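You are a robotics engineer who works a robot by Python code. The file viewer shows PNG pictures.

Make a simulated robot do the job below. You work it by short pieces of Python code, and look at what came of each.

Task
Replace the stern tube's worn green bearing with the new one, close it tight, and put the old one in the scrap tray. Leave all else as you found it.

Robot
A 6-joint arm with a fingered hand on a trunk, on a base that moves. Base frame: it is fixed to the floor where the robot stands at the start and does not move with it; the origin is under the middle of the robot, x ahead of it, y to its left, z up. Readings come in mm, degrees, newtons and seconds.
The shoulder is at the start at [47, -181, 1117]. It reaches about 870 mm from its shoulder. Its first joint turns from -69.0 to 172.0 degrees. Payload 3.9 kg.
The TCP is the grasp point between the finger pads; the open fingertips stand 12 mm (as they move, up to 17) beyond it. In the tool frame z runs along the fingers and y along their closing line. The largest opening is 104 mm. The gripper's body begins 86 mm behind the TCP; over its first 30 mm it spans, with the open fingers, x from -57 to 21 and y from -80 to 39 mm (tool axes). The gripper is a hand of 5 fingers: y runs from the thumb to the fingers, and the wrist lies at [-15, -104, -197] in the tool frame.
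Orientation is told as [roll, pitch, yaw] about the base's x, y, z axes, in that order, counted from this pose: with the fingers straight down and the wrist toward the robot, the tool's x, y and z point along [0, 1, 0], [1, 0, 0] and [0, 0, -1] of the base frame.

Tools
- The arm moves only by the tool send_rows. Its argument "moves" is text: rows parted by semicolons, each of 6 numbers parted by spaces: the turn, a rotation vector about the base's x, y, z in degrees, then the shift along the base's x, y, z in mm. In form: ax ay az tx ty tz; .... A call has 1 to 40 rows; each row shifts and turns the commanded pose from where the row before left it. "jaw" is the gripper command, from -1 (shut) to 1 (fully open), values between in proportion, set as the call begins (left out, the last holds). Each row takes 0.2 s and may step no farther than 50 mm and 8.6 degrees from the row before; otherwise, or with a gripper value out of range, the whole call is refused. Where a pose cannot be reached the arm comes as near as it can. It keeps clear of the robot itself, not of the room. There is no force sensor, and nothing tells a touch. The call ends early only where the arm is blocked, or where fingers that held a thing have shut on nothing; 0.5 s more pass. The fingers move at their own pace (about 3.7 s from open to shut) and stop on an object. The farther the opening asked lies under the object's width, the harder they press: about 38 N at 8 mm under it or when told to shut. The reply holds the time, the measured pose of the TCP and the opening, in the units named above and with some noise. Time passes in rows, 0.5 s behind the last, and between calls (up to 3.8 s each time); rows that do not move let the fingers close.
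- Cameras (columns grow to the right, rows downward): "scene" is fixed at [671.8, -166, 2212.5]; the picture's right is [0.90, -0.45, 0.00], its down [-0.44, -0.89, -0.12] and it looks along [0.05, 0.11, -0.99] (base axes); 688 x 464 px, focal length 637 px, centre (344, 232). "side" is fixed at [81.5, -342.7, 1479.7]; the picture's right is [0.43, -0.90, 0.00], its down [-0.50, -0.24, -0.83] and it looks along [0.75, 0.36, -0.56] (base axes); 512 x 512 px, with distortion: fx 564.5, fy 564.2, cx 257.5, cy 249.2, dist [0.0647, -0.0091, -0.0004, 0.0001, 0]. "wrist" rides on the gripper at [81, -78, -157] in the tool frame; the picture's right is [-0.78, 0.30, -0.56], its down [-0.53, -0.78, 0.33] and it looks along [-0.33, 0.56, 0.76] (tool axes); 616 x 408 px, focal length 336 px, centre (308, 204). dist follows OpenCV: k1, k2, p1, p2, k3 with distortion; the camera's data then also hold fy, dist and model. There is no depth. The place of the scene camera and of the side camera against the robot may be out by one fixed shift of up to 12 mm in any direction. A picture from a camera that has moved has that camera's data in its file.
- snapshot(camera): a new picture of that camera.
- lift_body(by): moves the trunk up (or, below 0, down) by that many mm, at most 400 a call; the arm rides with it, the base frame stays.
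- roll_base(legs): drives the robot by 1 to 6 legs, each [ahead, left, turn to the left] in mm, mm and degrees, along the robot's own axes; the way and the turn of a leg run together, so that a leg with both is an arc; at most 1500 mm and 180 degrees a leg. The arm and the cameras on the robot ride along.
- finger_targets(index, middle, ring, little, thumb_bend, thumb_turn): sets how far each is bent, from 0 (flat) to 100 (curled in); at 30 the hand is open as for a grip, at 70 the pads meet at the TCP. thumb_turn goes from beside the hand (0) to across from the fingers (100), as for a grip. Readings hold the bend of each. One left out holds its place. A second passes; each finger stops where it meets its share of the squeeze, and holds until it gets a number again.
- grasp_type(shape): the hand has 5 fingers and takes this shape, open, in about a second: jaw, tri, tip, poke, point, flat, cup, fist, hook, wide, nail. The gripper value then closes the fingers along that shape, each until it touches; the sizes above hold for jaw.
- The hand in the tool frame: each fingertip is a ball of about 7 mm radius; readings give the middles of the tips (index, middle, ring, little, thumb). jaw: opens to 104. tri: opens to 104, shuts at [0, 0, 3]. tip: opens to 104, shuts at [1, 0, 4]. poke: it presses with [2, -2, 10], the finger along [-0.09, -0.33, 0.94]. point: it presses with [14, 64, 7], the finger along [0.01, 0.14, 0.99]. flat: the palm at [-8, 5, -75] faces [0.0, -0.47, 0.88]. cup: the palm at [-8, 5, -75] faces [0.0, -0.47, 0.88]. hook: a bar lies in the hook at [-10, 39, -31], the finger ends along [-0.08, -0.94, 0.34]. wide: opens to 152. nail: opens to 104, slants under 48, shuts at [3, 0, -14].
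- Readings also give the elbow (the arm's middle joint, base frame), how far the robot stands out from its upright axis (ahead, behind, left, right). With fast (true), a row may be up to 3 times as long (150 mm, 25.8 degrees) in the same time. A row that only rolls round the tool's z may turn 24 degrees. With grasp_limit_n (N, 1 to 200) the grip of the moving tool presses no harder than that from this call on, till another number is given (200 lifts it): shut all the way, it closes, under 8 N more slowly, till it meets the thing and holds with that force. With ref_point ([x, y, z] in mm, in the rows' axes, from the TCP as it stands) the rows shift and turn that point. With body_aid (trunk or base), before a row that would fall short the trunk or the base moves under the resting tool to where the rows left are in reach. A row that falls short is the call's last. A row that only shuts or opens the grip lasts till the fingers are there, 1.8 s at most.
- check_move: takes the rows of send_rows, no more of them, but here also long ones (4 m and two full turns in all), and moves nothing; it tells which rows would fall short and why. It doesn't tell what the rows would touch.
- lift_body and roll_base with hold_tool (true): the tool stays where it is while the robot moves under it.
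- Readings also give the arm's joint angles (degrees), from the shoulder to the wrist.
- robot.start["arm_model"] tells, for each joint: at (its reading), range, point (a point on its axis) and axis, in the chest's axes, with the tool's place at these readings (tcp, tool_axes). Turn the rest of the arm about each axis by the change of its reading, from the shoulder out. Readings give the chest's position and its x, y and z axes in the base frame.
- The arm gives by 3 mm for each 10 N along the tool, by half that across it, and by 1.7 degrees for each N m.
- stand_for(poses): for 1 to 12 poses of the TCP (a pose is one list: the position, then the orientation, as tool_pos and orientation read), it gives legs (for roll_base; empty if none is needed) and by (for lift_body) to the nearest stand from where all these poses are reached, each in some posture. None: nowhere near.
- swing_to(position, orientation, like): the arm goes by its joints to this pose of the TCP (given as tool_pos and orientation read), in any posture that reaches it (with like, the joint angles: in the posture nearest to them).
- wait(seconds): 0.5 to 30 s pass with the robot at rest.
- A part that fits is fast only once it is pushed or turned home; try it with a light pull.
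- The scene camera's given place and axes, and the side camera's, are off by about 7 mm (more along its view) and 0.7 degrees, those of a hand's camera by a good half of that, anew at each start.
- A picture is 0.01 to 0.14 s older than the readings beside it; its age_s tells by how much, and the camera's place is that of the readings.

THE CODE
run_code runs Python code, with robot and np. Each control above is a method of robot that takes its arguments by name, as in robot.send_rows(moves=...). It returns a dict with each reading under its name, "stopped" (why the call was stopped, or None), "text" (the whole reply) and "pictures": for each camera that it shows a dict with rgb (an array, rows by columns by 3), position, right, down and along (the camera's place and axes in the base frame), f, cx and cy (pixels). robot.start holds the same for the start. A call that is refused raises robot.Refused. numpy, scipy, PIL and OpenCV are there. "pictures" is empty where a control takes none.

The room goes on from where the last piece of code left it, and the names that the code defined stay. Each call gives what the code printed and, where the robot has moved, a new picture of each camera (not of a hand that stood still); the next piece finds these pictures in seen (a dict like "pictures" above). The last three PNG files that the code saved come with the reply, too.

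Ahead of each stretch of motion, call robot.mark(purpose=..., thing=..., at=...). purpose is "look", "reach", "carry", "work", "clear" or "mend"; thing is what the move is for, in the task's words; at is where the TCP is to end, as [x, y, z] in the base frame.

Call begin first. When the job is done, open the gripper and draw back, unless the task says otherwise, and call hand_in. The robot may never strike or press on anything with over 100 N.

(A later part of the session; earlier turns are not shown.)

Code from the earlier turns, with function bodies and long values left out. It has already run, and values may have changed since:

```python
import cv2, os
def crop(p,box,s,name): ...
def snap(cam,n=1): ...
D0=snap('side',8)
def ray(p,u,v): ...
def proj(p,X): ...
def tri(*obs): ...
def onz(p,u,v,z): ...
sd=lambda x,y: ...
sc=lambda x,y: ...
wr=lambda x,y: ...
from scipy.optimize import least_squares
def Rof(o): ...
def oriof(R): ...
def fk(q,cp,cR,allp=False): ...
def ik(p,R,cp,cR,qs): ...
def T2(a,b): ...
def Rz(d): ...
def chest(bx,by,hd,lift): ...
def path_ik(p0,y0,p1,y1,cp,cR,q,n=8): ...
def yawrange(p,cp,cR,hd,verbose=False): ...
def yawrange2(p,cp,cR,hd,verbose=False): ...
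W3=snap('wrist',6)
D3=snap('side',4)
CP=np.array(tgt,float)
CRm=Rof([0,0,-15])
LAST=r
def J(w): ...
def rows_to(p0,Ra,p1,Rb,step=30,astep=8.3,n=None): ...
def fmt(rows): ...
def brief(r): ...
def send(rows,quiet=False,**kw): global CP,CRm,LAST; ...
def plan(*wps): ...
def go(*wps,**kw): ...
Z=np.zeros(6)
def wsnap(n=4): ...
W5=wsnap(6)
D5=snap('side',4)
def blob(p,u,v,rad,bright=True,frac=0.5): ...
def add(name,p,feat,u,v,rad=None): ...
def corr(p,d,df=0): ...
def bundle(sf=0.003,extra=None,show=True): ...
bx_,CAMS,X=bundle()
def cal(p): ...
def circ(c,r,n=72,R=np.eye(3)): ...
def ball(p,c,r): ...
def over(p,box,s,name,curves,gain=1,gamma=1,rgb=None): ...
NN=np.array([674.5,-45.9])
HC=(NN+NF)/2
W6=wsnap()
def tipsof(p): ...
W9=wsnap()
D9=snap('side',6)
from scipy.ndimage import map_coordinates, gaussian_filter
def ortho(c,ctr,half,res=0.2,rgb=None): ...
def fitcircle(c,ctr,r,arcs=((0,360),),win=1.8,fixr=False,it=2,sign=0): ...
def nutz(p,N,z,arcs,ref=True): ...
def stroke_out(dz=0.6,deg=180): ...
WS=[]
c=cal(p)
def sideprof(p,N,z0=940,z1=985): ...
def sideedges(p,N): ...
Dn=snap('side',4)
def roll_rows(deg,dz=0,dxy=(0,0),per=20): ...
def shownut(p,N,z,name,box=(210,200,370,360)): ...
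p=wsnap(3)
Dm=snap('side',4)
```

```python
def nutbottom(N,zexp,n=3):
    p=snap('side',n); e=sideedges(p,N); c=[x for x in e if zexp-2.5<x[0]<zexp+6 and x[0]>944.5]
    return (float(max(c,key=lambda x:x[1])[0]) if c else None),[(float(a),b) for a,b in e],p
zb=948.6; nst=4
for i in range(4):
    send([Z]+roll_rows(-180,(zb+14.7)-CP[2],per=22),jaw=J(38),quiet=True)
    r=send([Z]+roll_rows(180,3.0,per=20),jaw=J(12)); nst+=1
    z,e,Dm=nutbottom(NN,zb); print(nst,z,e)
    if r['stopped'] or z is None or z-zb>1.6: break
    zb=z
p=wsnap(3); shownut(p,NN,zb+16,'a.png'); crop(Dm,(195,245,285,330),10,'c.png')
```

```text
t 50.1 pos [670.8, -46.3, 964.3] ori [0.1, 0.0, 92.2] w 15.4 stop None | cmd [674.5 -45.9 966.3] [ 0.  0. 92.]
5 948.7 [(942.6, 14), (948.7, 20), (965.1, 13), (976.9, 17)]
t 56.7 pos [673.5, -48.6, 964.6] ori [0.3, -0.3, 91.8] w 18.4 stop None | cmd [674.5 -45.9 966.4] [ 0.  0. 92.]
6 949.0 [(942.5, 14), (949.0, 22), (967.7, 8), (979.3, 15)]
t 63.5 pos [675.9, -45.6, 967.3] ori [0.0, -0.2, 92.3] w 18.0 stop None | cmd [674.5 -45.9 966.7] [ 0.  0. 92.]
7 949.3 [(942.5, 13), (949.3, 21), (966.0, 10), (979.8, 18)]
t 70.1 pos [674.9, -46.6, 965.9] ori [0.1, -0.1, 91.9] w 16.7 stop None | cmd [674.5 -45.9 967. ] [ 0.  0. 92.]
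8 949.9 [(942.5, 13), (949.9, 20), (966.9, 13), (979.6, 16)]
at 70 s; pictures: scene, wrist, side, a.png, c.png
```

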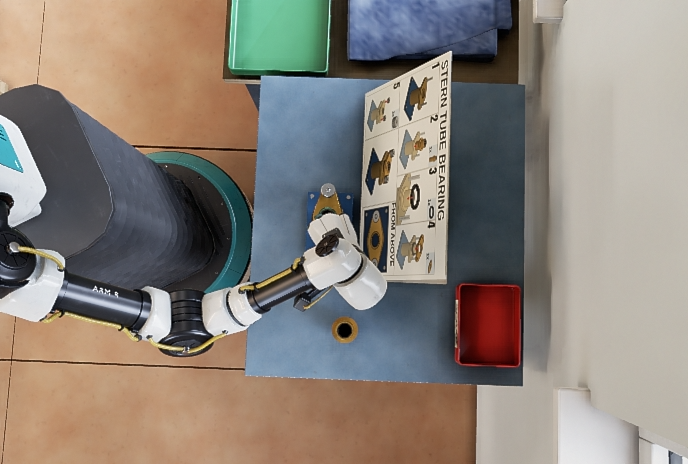

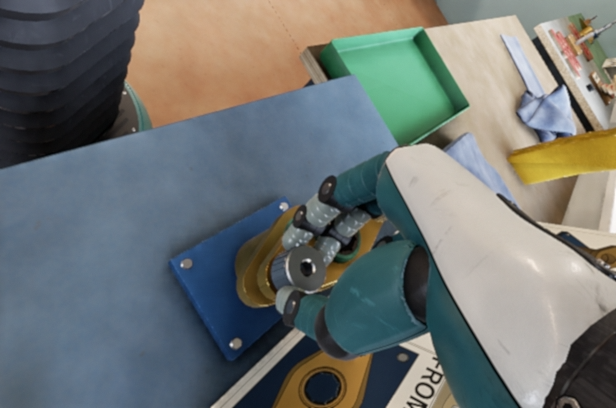

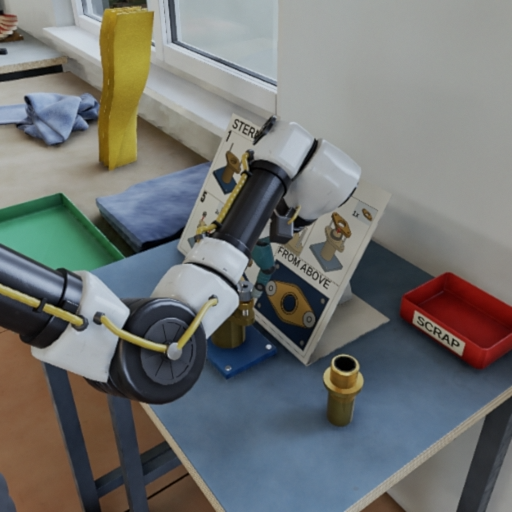

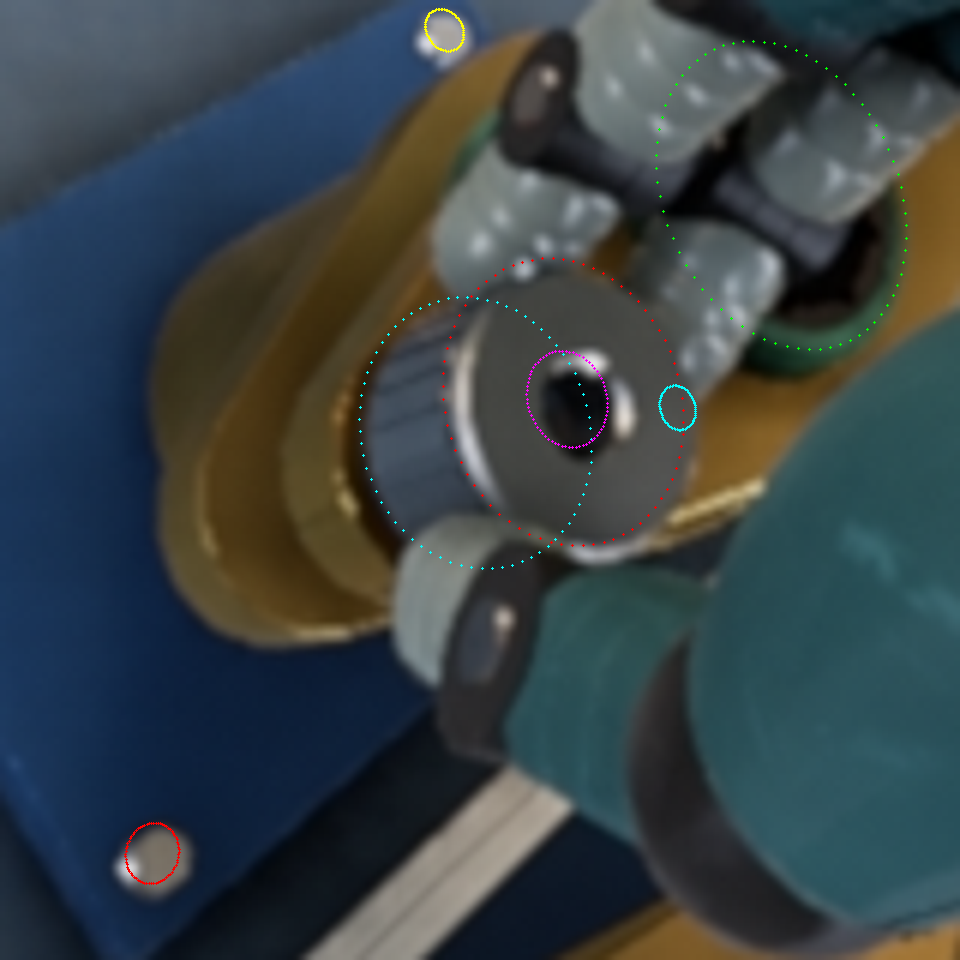

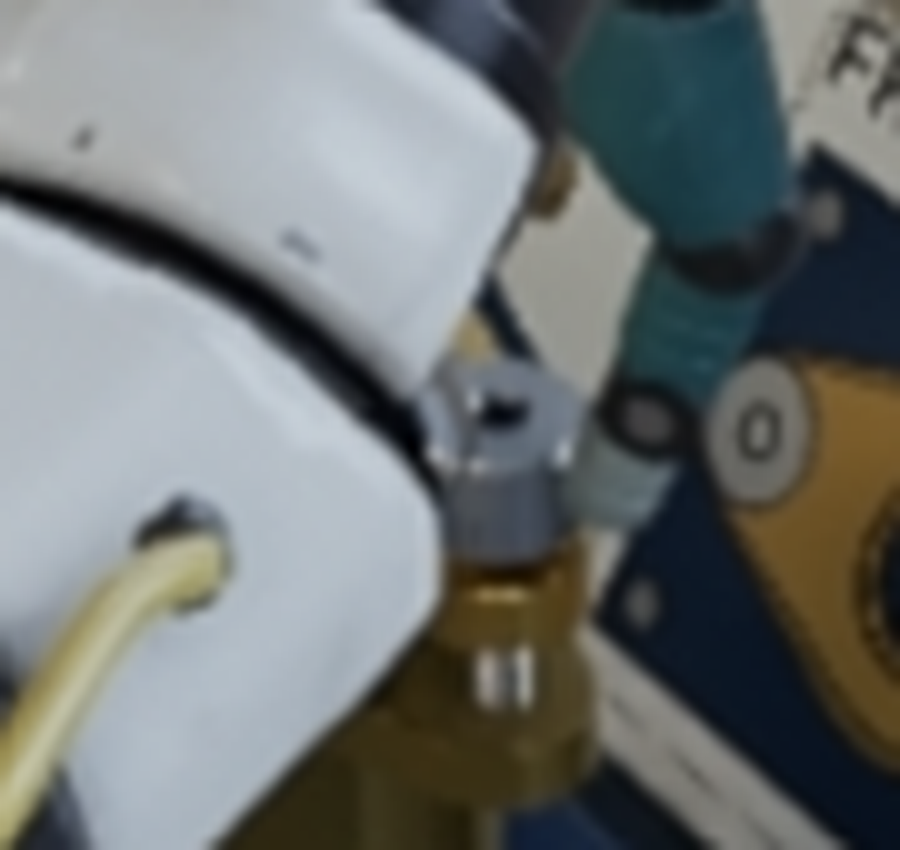

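```python
def shift(a,b,box):
    A=a['rgb'][box[1]:box[3],box[0]:box[2]].mean(2).astype(np.float32); B=b['rgb'][box[1]:box[3],box[0]:box[2]].mean(2).astype(np.float32)
    M=np.eye(2,3,dtype=np.float32); cc,M=cv2.findTransformECC(A,B,M,cv2.MOTION_TRANSLATION,(3,100,1e-5),None,1); return M[:,2].round(2),round(cc,3)
print(shift(D0,Dm,(218,352,250,380)),shift(D0,Dm,(258,338,280,360)))
t=tipsof(W3)
over(CAMS['D'],(195,160,315,270),8,'a.png',[ball(CAMS['D'],t[i],7) for i in range(5)]+[t[4]+np.outer(np.arange(0,40,5),[0,0,1])],rgb=D3['rgb'])
c=CAMS['W3']; over(c,(230,300,350,408),8,'b.png',[ball(c,t[i],7) for i in range(5)]+[t[4]+np.outer(np.arange(0,40,5),[0,0,1])])
crop(W5,(90,10,160,115),9,'c.png')
```

```text
(array([-0.1 ,  0.07], dtype=float32), 0.967) (array([ 0.  , -0.14], dtype=float32), 0.976)
at 70 s; pictures: a.png, b.png, c.png
```

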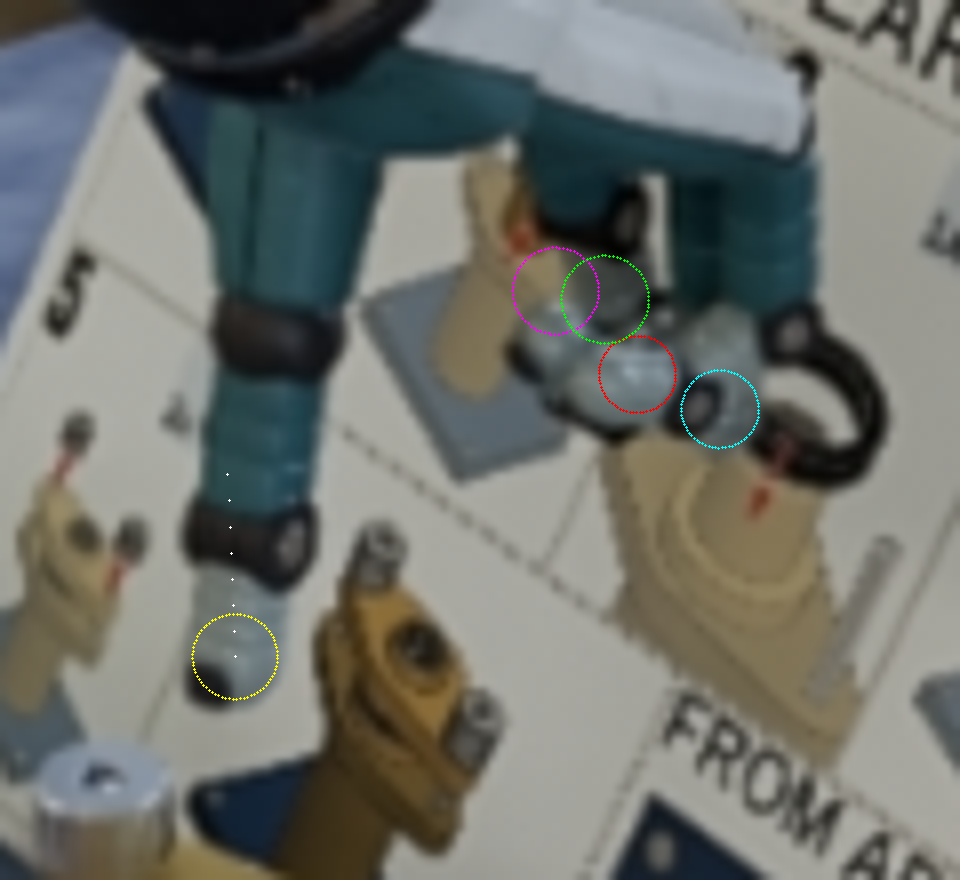

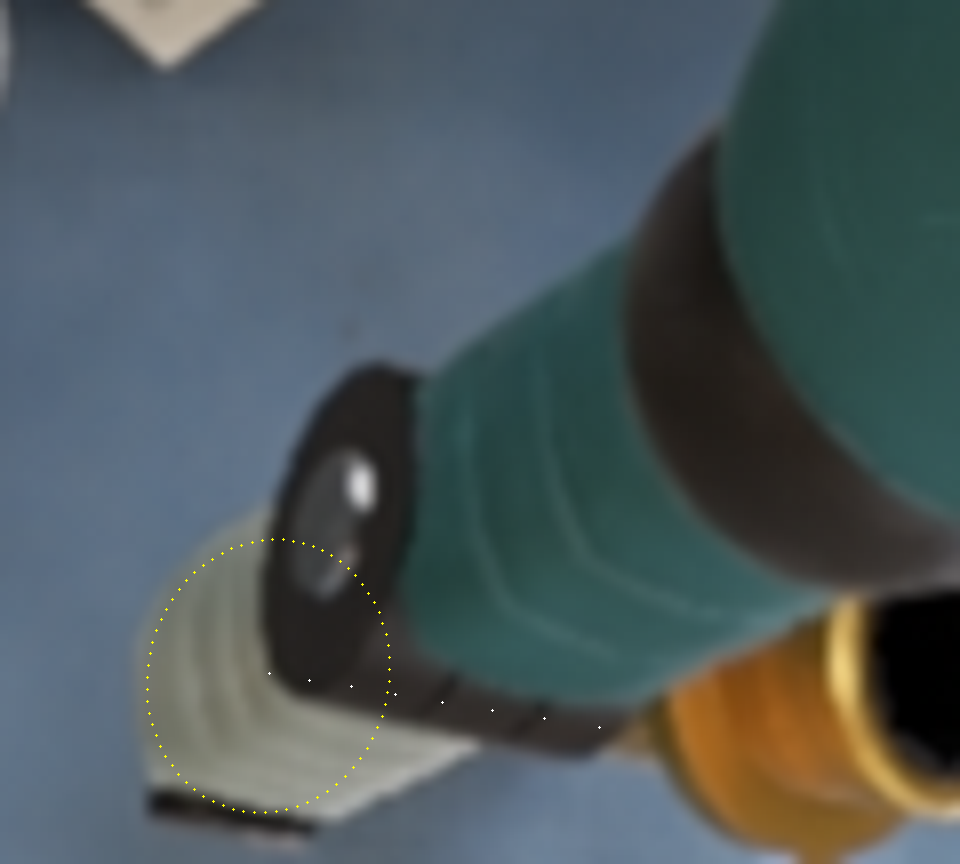

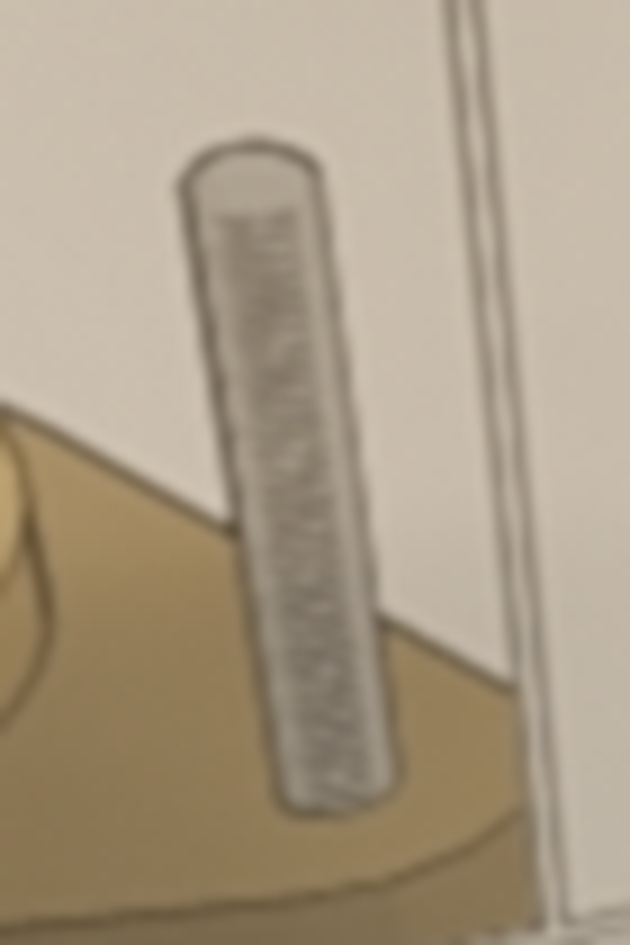

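```python
YS=-70
robot.mark(purpose="work",thing="spin the loose near nut up with the thumb",at=[*(NN+Rof([0,0,YS])[:2,1]*32),964])
def tcp_for_thumb(N,th,rad,tipv):
    return N+rad*np.array([np.cos(np.radians(th)),np.sin(np.radians(th))])-(Rof([0,0,YS])@tipv)[:2]
TH=np.array([0,-52.5,2.3])
p1=tcp_for_thumb(NN,YS+180,25,TH)
rows=roll_rows(-(92-YS),0,per=20)
rows=[np.array([0,0,0,0,0,.1])]*3+rows
rows+=rows_to(CP+[0,0,.3],CRm,[*p1,964],CRm,step=10)
r=send(rows,jaw=J(88)); print(r['fingertips'])
p=wsnap(3); c=cal(p); t=tipsof(p)
over(c,(170,250,350,408),5,'a.png',[ball(c,t[4],7),circ([*NN,967],13.4),circ(X['old'],18.5)])
Dm=snap('side',4); print(sideedges(Dm,NN))
over(CAMS['D'],(195,245,285,330),10,'c.png',[ball(CAMS['D'],t[4],7),t[4]+np.outer(np.arange(0,40,5),[0,0,1])],rgb=Dm['rgb'])
```

```text
t 74.5 pos [681.9, -71.8, 965.7] ori [0.0, 0.5, -69.9] w 88.9 stop None | cmd [683.9 -71.7 964. ] [  0.   0. -70.]
[[9.7, 50.9, 3.7], [-8.9, 50.5, 4.0], [-25.0, -6.9, -55.7], [-35.5, -7.8, -62.0], [-0.1, -52.4, 3.5]]
[(np.float64(942.6), 16), (np.float64(949.8), 18), (np.float64(967.5), 23), (np.float64(979.3), 21)]
at 75 s; pictures: scene, wrist, side, a.png, c.png
```

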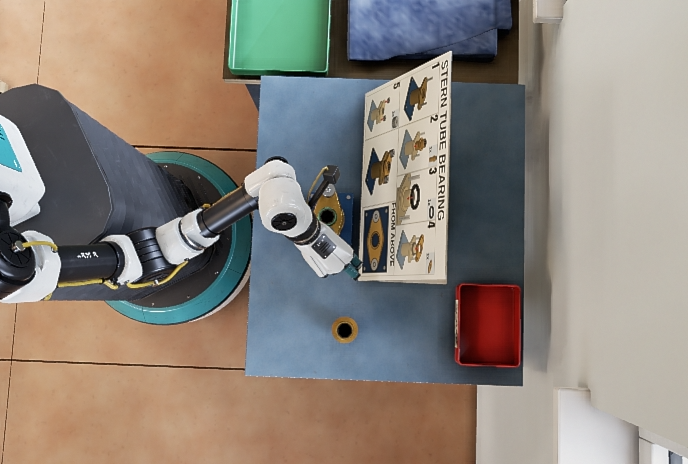

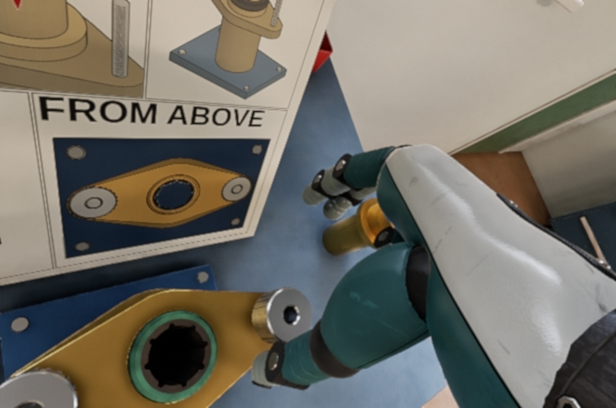

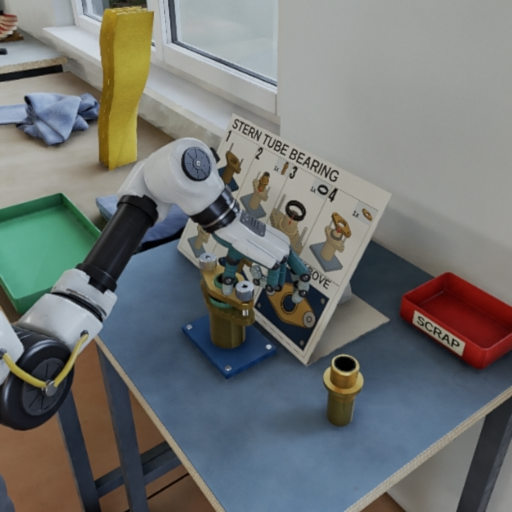

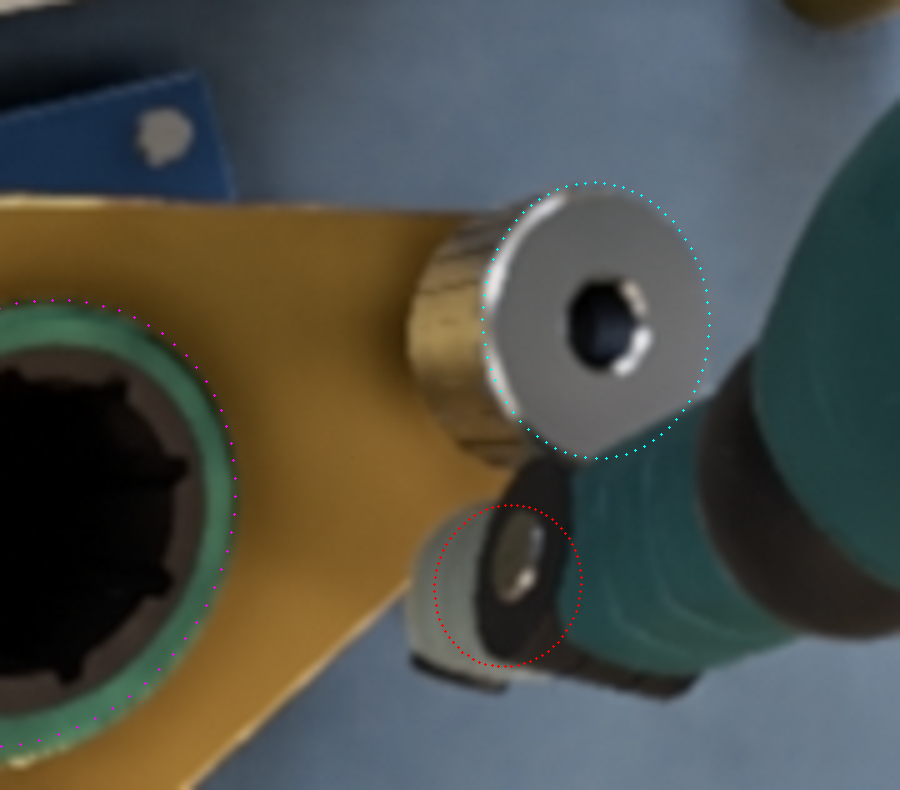

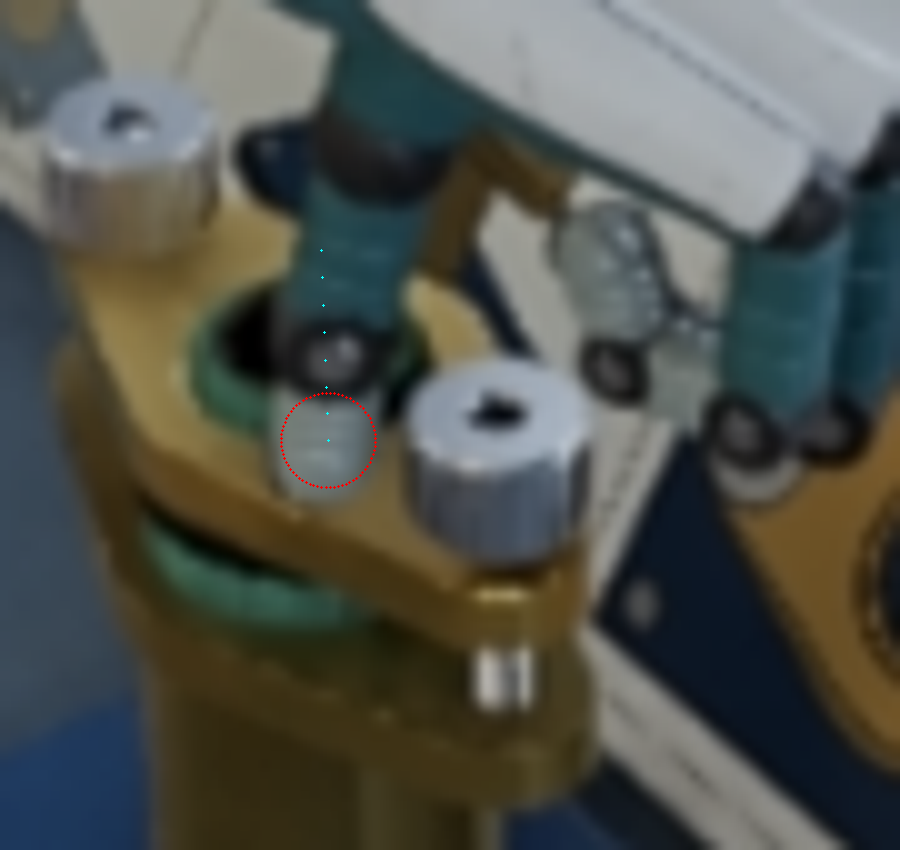

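```python
def spin_rows(N,th0,deg,rad,z1,per=22.5):
    n=int(round(abs(deg)/per)); rows=[]; p=CP.copy(); z0=p[2]
    for i in range(1,n+1):
        q=np.r_[tcp_for_thumb(N,th0+deg*i/n,rad,TH),z0+(z1-z0)*i/n]; rows.append(np.r_[0,0,0,q-p]); p=q
    return rows
r=send(spin_rows(NN,YS+180,720,19.3,966.5)); print(r['fingertips'])
p=wsnap(3); c=cal(p); t=tipsof(p)
over(c,(170,250,350,408),5,'a.png',[ball(c,t[4],7),circ([*NN,967],13.4),circ(X['old'],18.5)])
Dm=snap('side',4); print(sideedges(Dm,NN)); crop(Dm,(195,245,285,330),10,'c.png')
print(shift(D0,Dm,(218,352,250,380)))
```

```text
t 81.4 pos [684.9, -77.6, 969.6] ori [-0.1, 0.3, -69.9] w 88.8 stop None | cmd [685.9 -77.1 966.5] [  0.   0. -70.]
[[9.7, 50.9, 3.7], [-8.9, 50.5, 4.0], [-25.0, -6.9, -55.7], [-35.5, -7.8, -62.0], [-1.5, -52.9, 3.2]]
[(np.float64(942.6), 16), (np.float64(949.9), 17), (np.float64(967.5), 24), (np.float64(979.3), 20)]
(array([-0.1 ,  0.04], dtype=float32), 0.978)
at 81 s; pictures: scene, wrist, side, a.png, c.png
```

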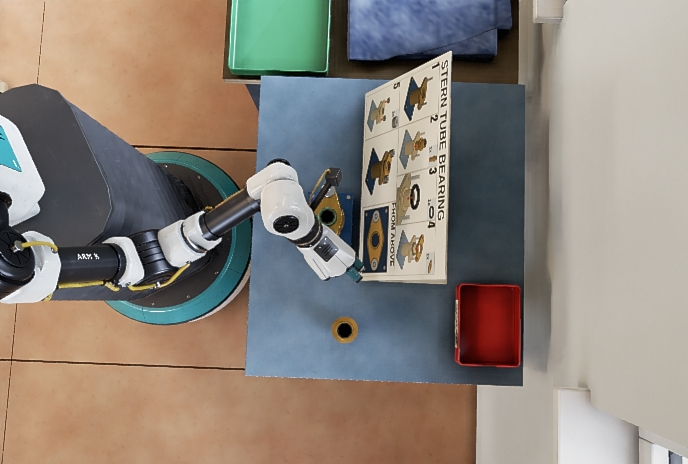

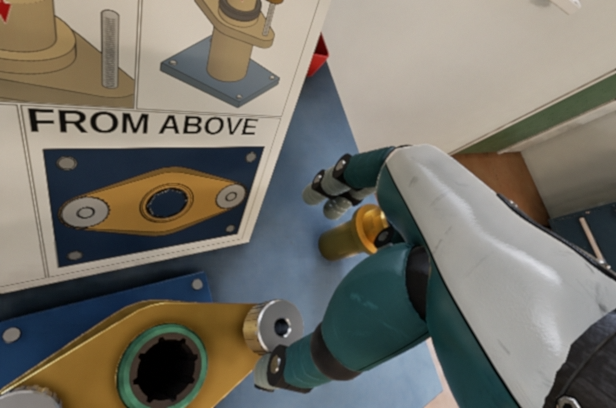

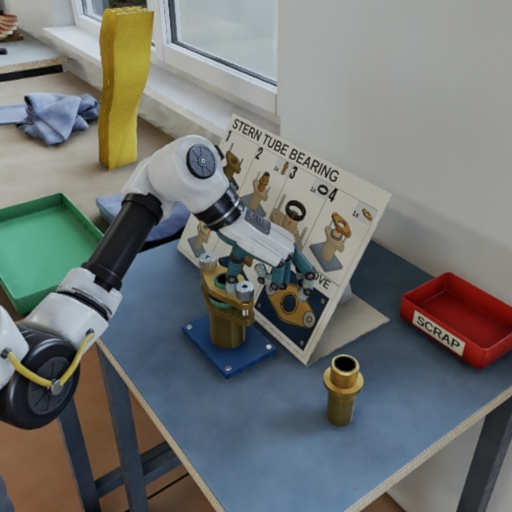

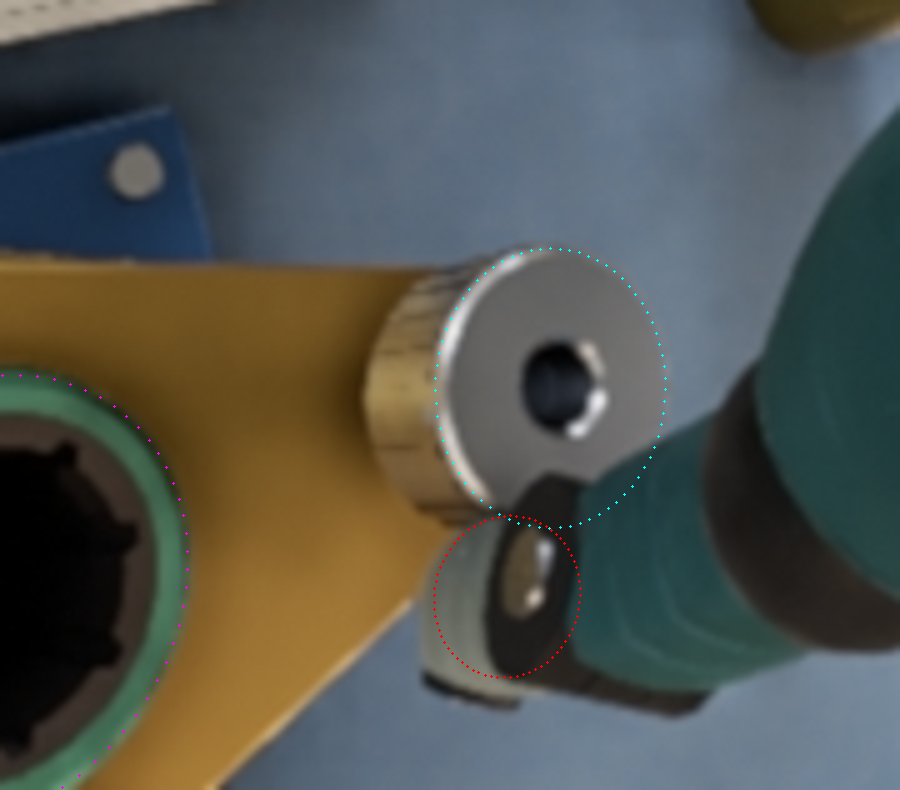

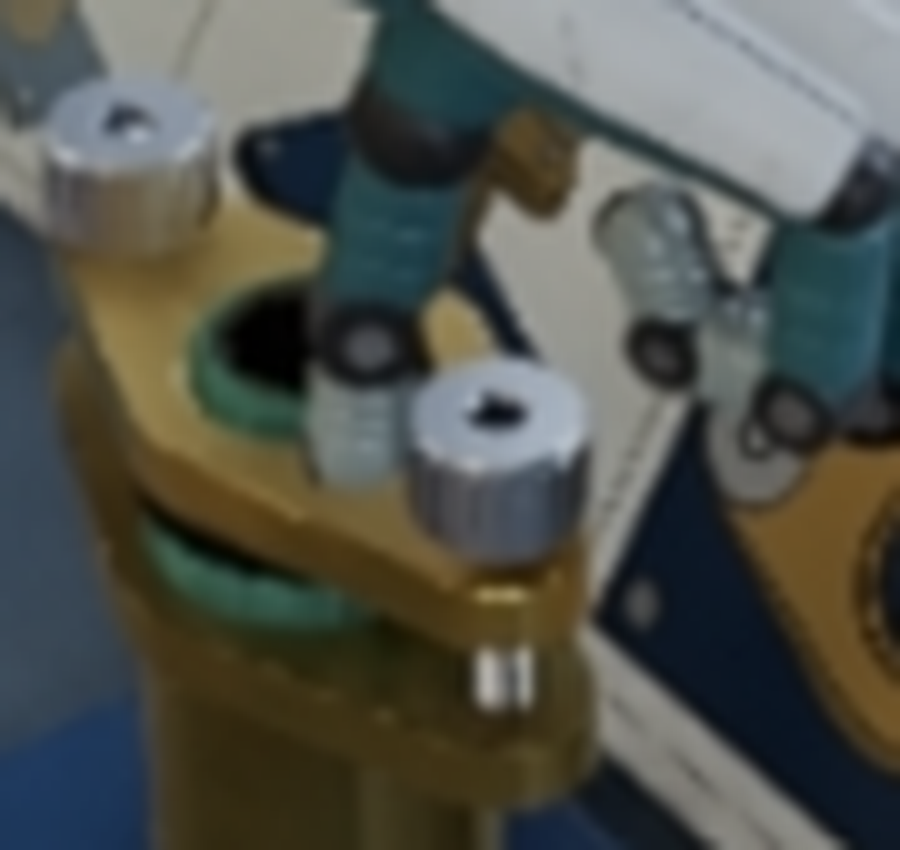

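```python
rows=spin_rows(NN,YS+180,45,16.5,963.5)
CPs=CP.copy(); CP=CP+sum(x[3:] for x in rows); rows+=spin_rows(NN,YS+225,315,16.5,964.5); CP=CPs
r=send(rows); print(r['fingertips'])
p=wsnap(3); c=cal(p); t=tipsof(p)
over(c,(170,250,350,408),5,'a.png',[ball(c,t[4],7),circ([*NN,967],13.4),circ(X['old'],18.5)])
Dm=snap('side',4); print(sideedges(Dm,NN)); crop(Dm,(195,245,285,330),10,'c.png')
print(shift(D0,Dm,(218,352,250,380)))
```

```text
t 85.1 pos [685.2, -78.9, 967.8] ori [-0.1, 0.3, -69.8] w 88.8 stop None | cmd [686.8 -79.7 964.5] [  0.   0. -70.]
[[9.7, 50.9, 3.7], [-8.9, 50.5, 4.0], [-25.0, -6.9, -55.7], [-35.5, -7.8, -62.0], [-4.0, -52.7, 3.9]]
[(np.float64(942.6), 15), (np.float64(951.0), 14), (np.float64(965.8), 14), (np.float64(969.1), 26), (np.float64(981.2), 23)]
(array([-0.1 ,  0.05], dtype=float32), 0.979)
at 85 s; pictures: scene, wrist, side, a.png, c.png
```

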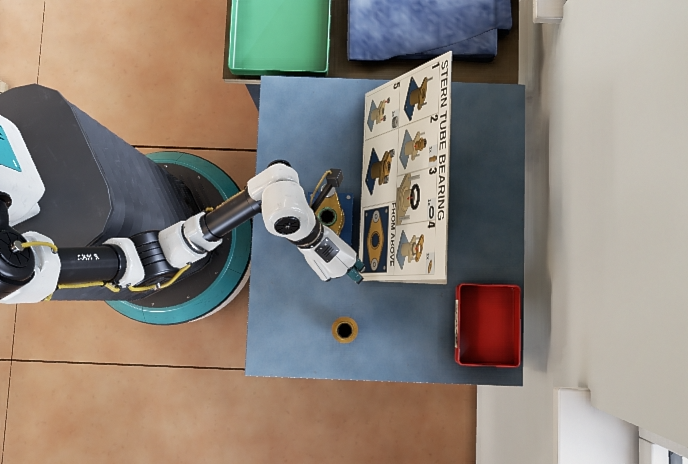

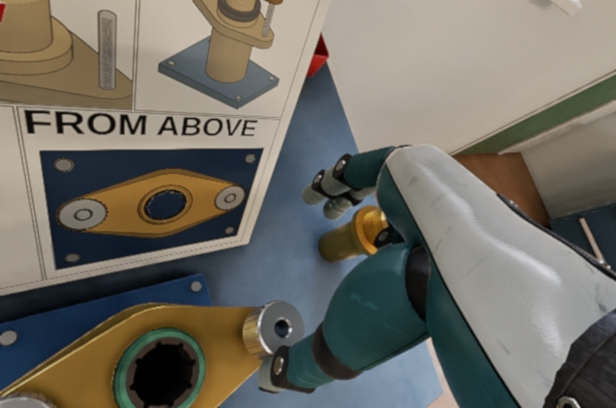

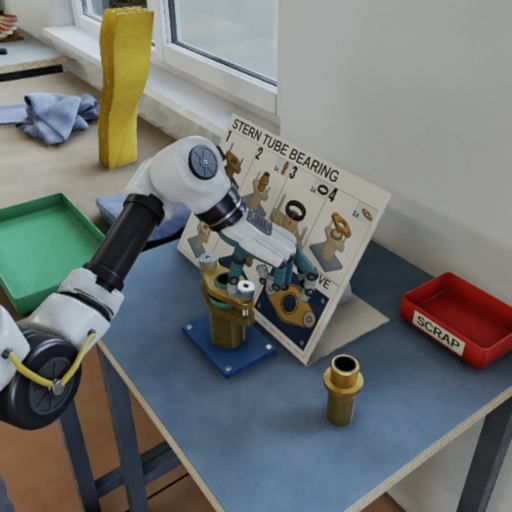

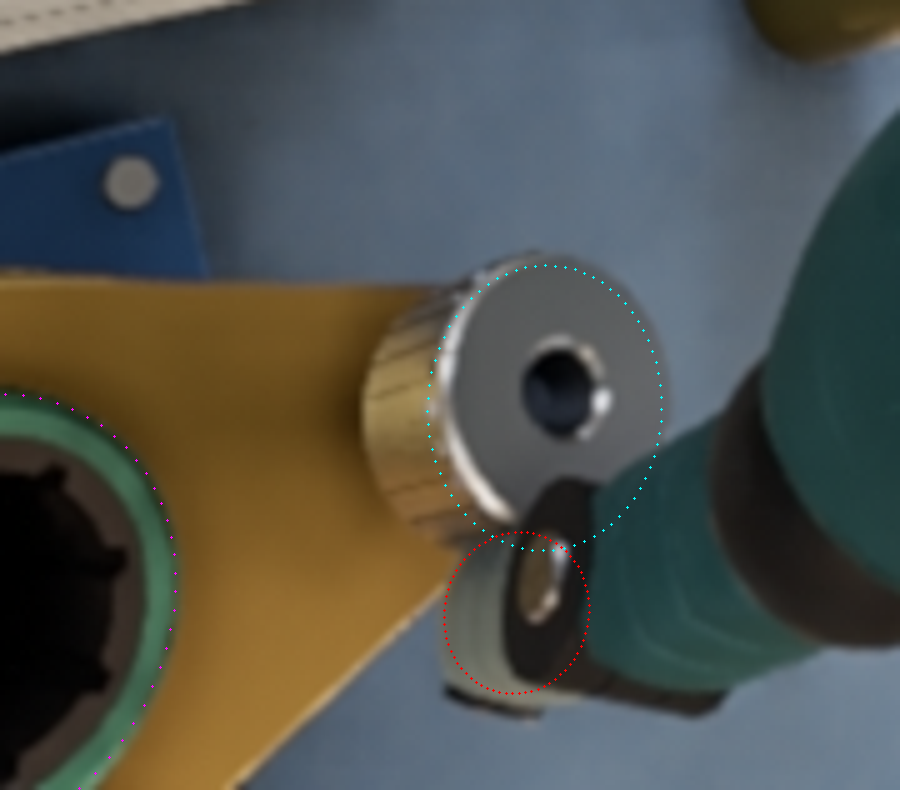

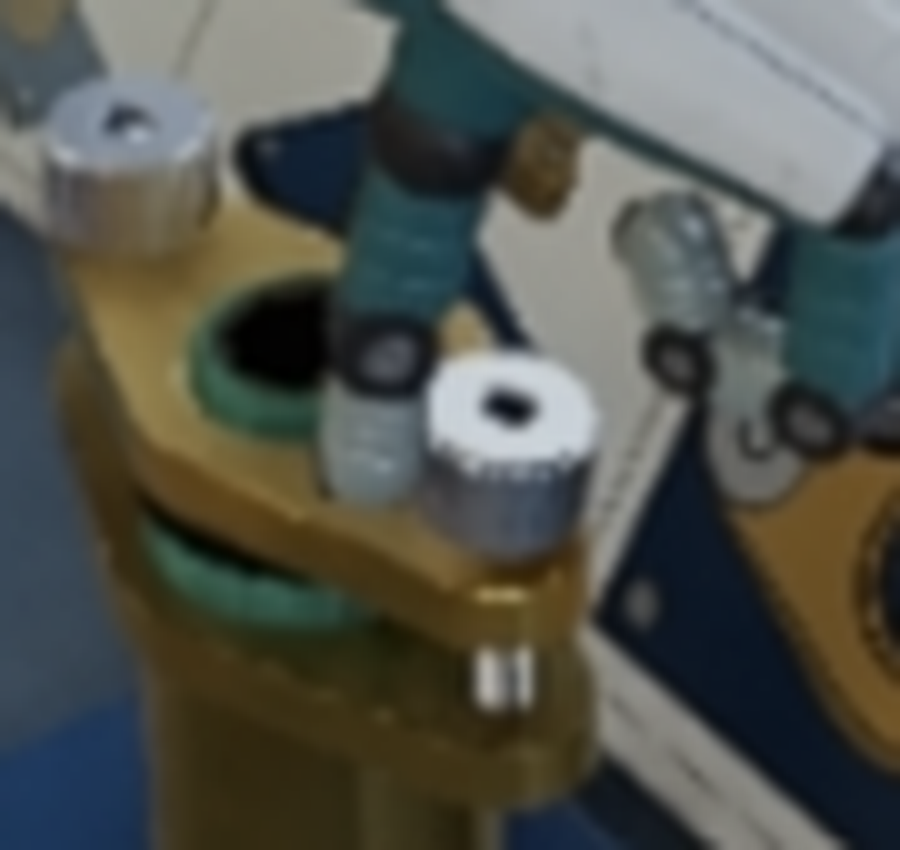

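```python
robot.mark(purpose="reach",thing="near nut",at=[*NN,966])
r=go(([*NN,965.5],-85,8),jaw=J(46)); print(r['fingertips'])
p=wsnap(3); shownut(p,NN,967.5,'a.png')
Dm=snap('side',4); print(sideedges(Dm,NN)); crop(Dm,(195,245,285,330),10,'c.png')
```

```text
t 86.8 pos [674.8, -46.7, 970.1] ori [0.1, -0.1, -85.1] w 42.3 stop None | cmd [674.5 -45.9 965.5] [  0.   0. -85.]
[[9.0, 29.5, 4.0], [-9.5, 29.3, 3.5], [-25.0, -6.9, -55.7], [-35.5, -7.8, -62.0], [0.5, -29.6, 2.8]]
[(np.float64(942.6), 16), (np.float64(950.0), 16), (np.float64(967.2), 24), (np.float64(979.0), 4), (np.float64(984.2), 6)]
at 87 s; pictures: scene, wrist, side, a.png, c.png
```

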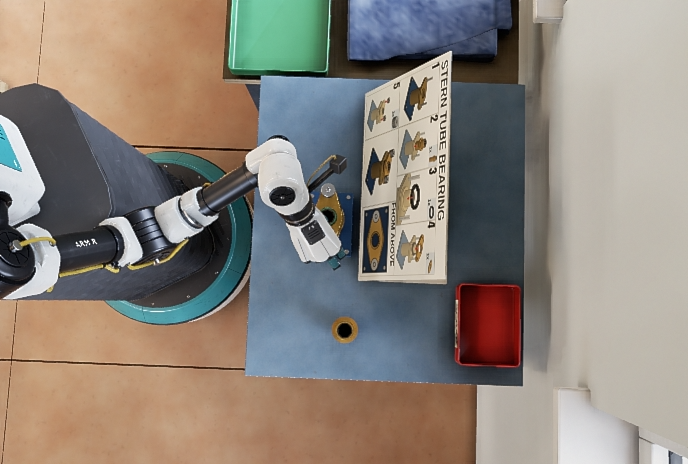

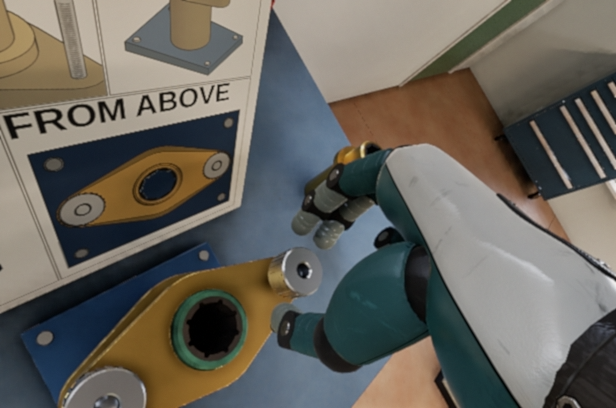

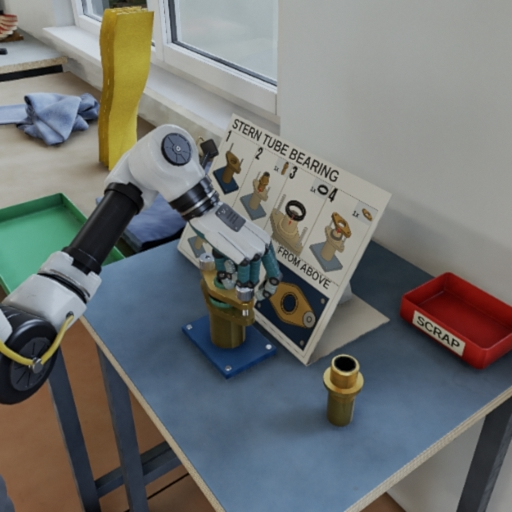

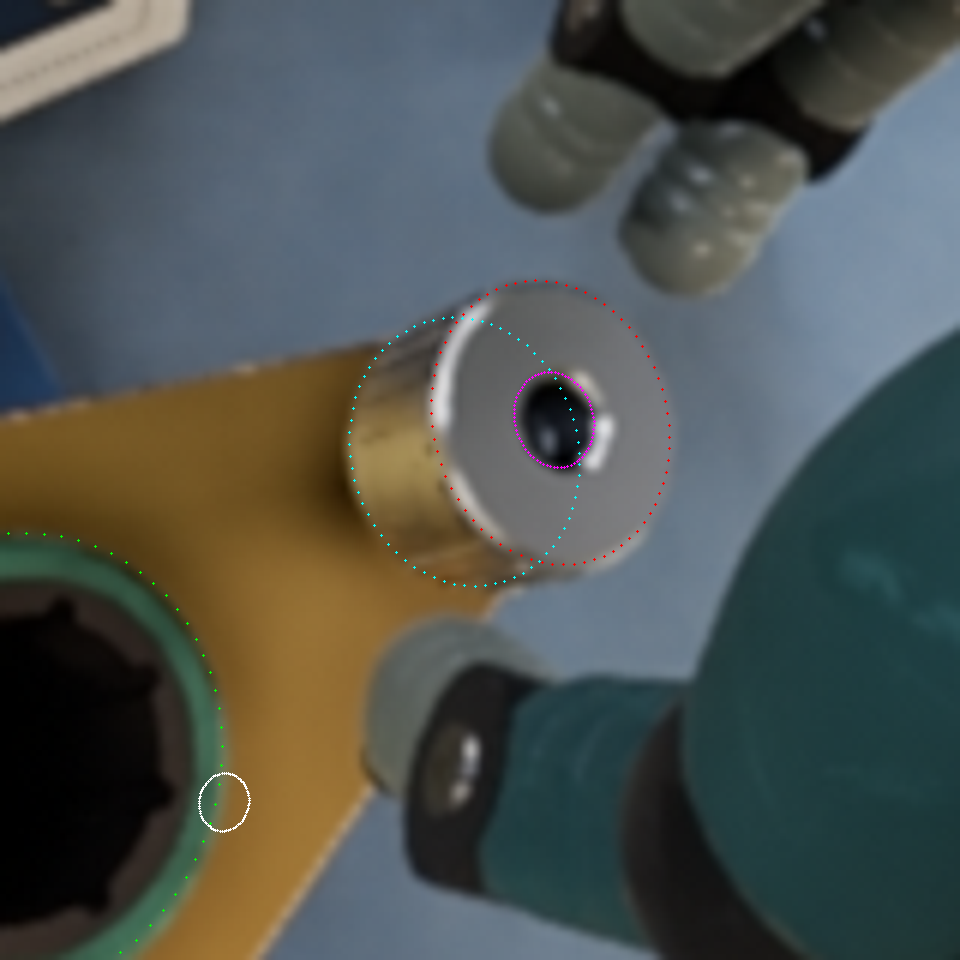

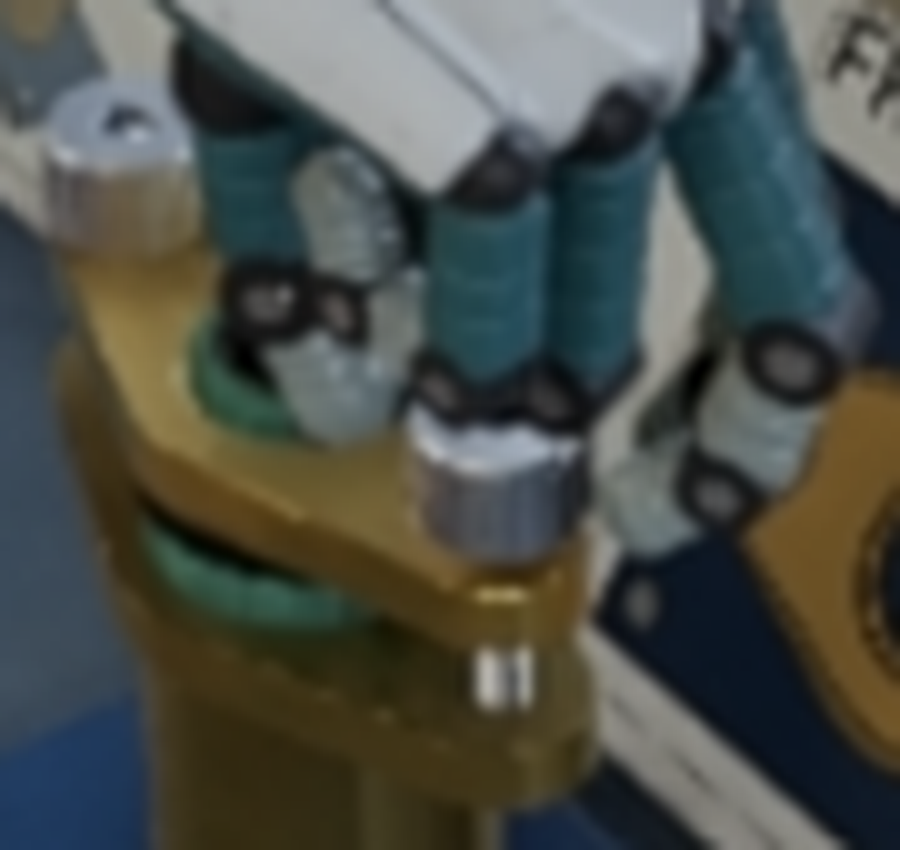

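```python
def sync():
    global CP,CRm
    CP=np.array(LAST['tool_pos'],float)
sync()
r=go(([*NN,965.3],-85,5),jaw=J(34))
r=send([Z],jaw=J(12),grasp_limit_n=15); print(r['fingertips'])
robot.mark(purpose="carry",thing="near nut, off the stud to the bench",at=[560,-90,836])
r=go(([*NN,973],-60,2.5)); print(r['fingertips'])
p=wsnap(3); shownut(p,NN,975,'a.png')
Dm=snap('side',4); print(sideedges(Dm,NN)); crop(Dm,(195,245,285,330),10,'c.png')
```

```text
t 87.6 pos [673.7, -44.5, 965.5] ori [0.1, -0.1, -85.0] w 31.7 stop None | cmd [674.5 -45.9 965.3] [  0.   0. -85.]
t 89.1 pos [674.4, -45.7, 964.4] ori [0.1, -0.2, -85.0] w 19.2 stop None | cmd [674.5 -45.9 965.3] [  0.   0. -85.]
[[9.3, 16.6, 3.7], [-8.5, 14.6, 4.0], [-25.1, -7.2, -62.1], [-36.1, -7.3, -67.0], [0.5, -18.3, 1.7]]
t 90.5 pos [674.6, -44.6, 970.6] ori [-0.1, 0.2, -59.9] w 18.7 stop None | cmd [674.5 -45.9 973. ] [  0.   0. -60.]
[[9.3, 16.6, 3.7], [-8.5, 14.6, 4.0], [-25.0, -5.5, -65.1], [-37.0, -6.1, -69.8], [-0.1, -18.3, 1.7]]
[(np.float64(942.8), 16), (np.float64(951.4), 11), (np.float64(973.9), 25), (np.float64(984.3), 15)]
at 90 s; pictures: scene, wrist, side, a.png, c.png
```

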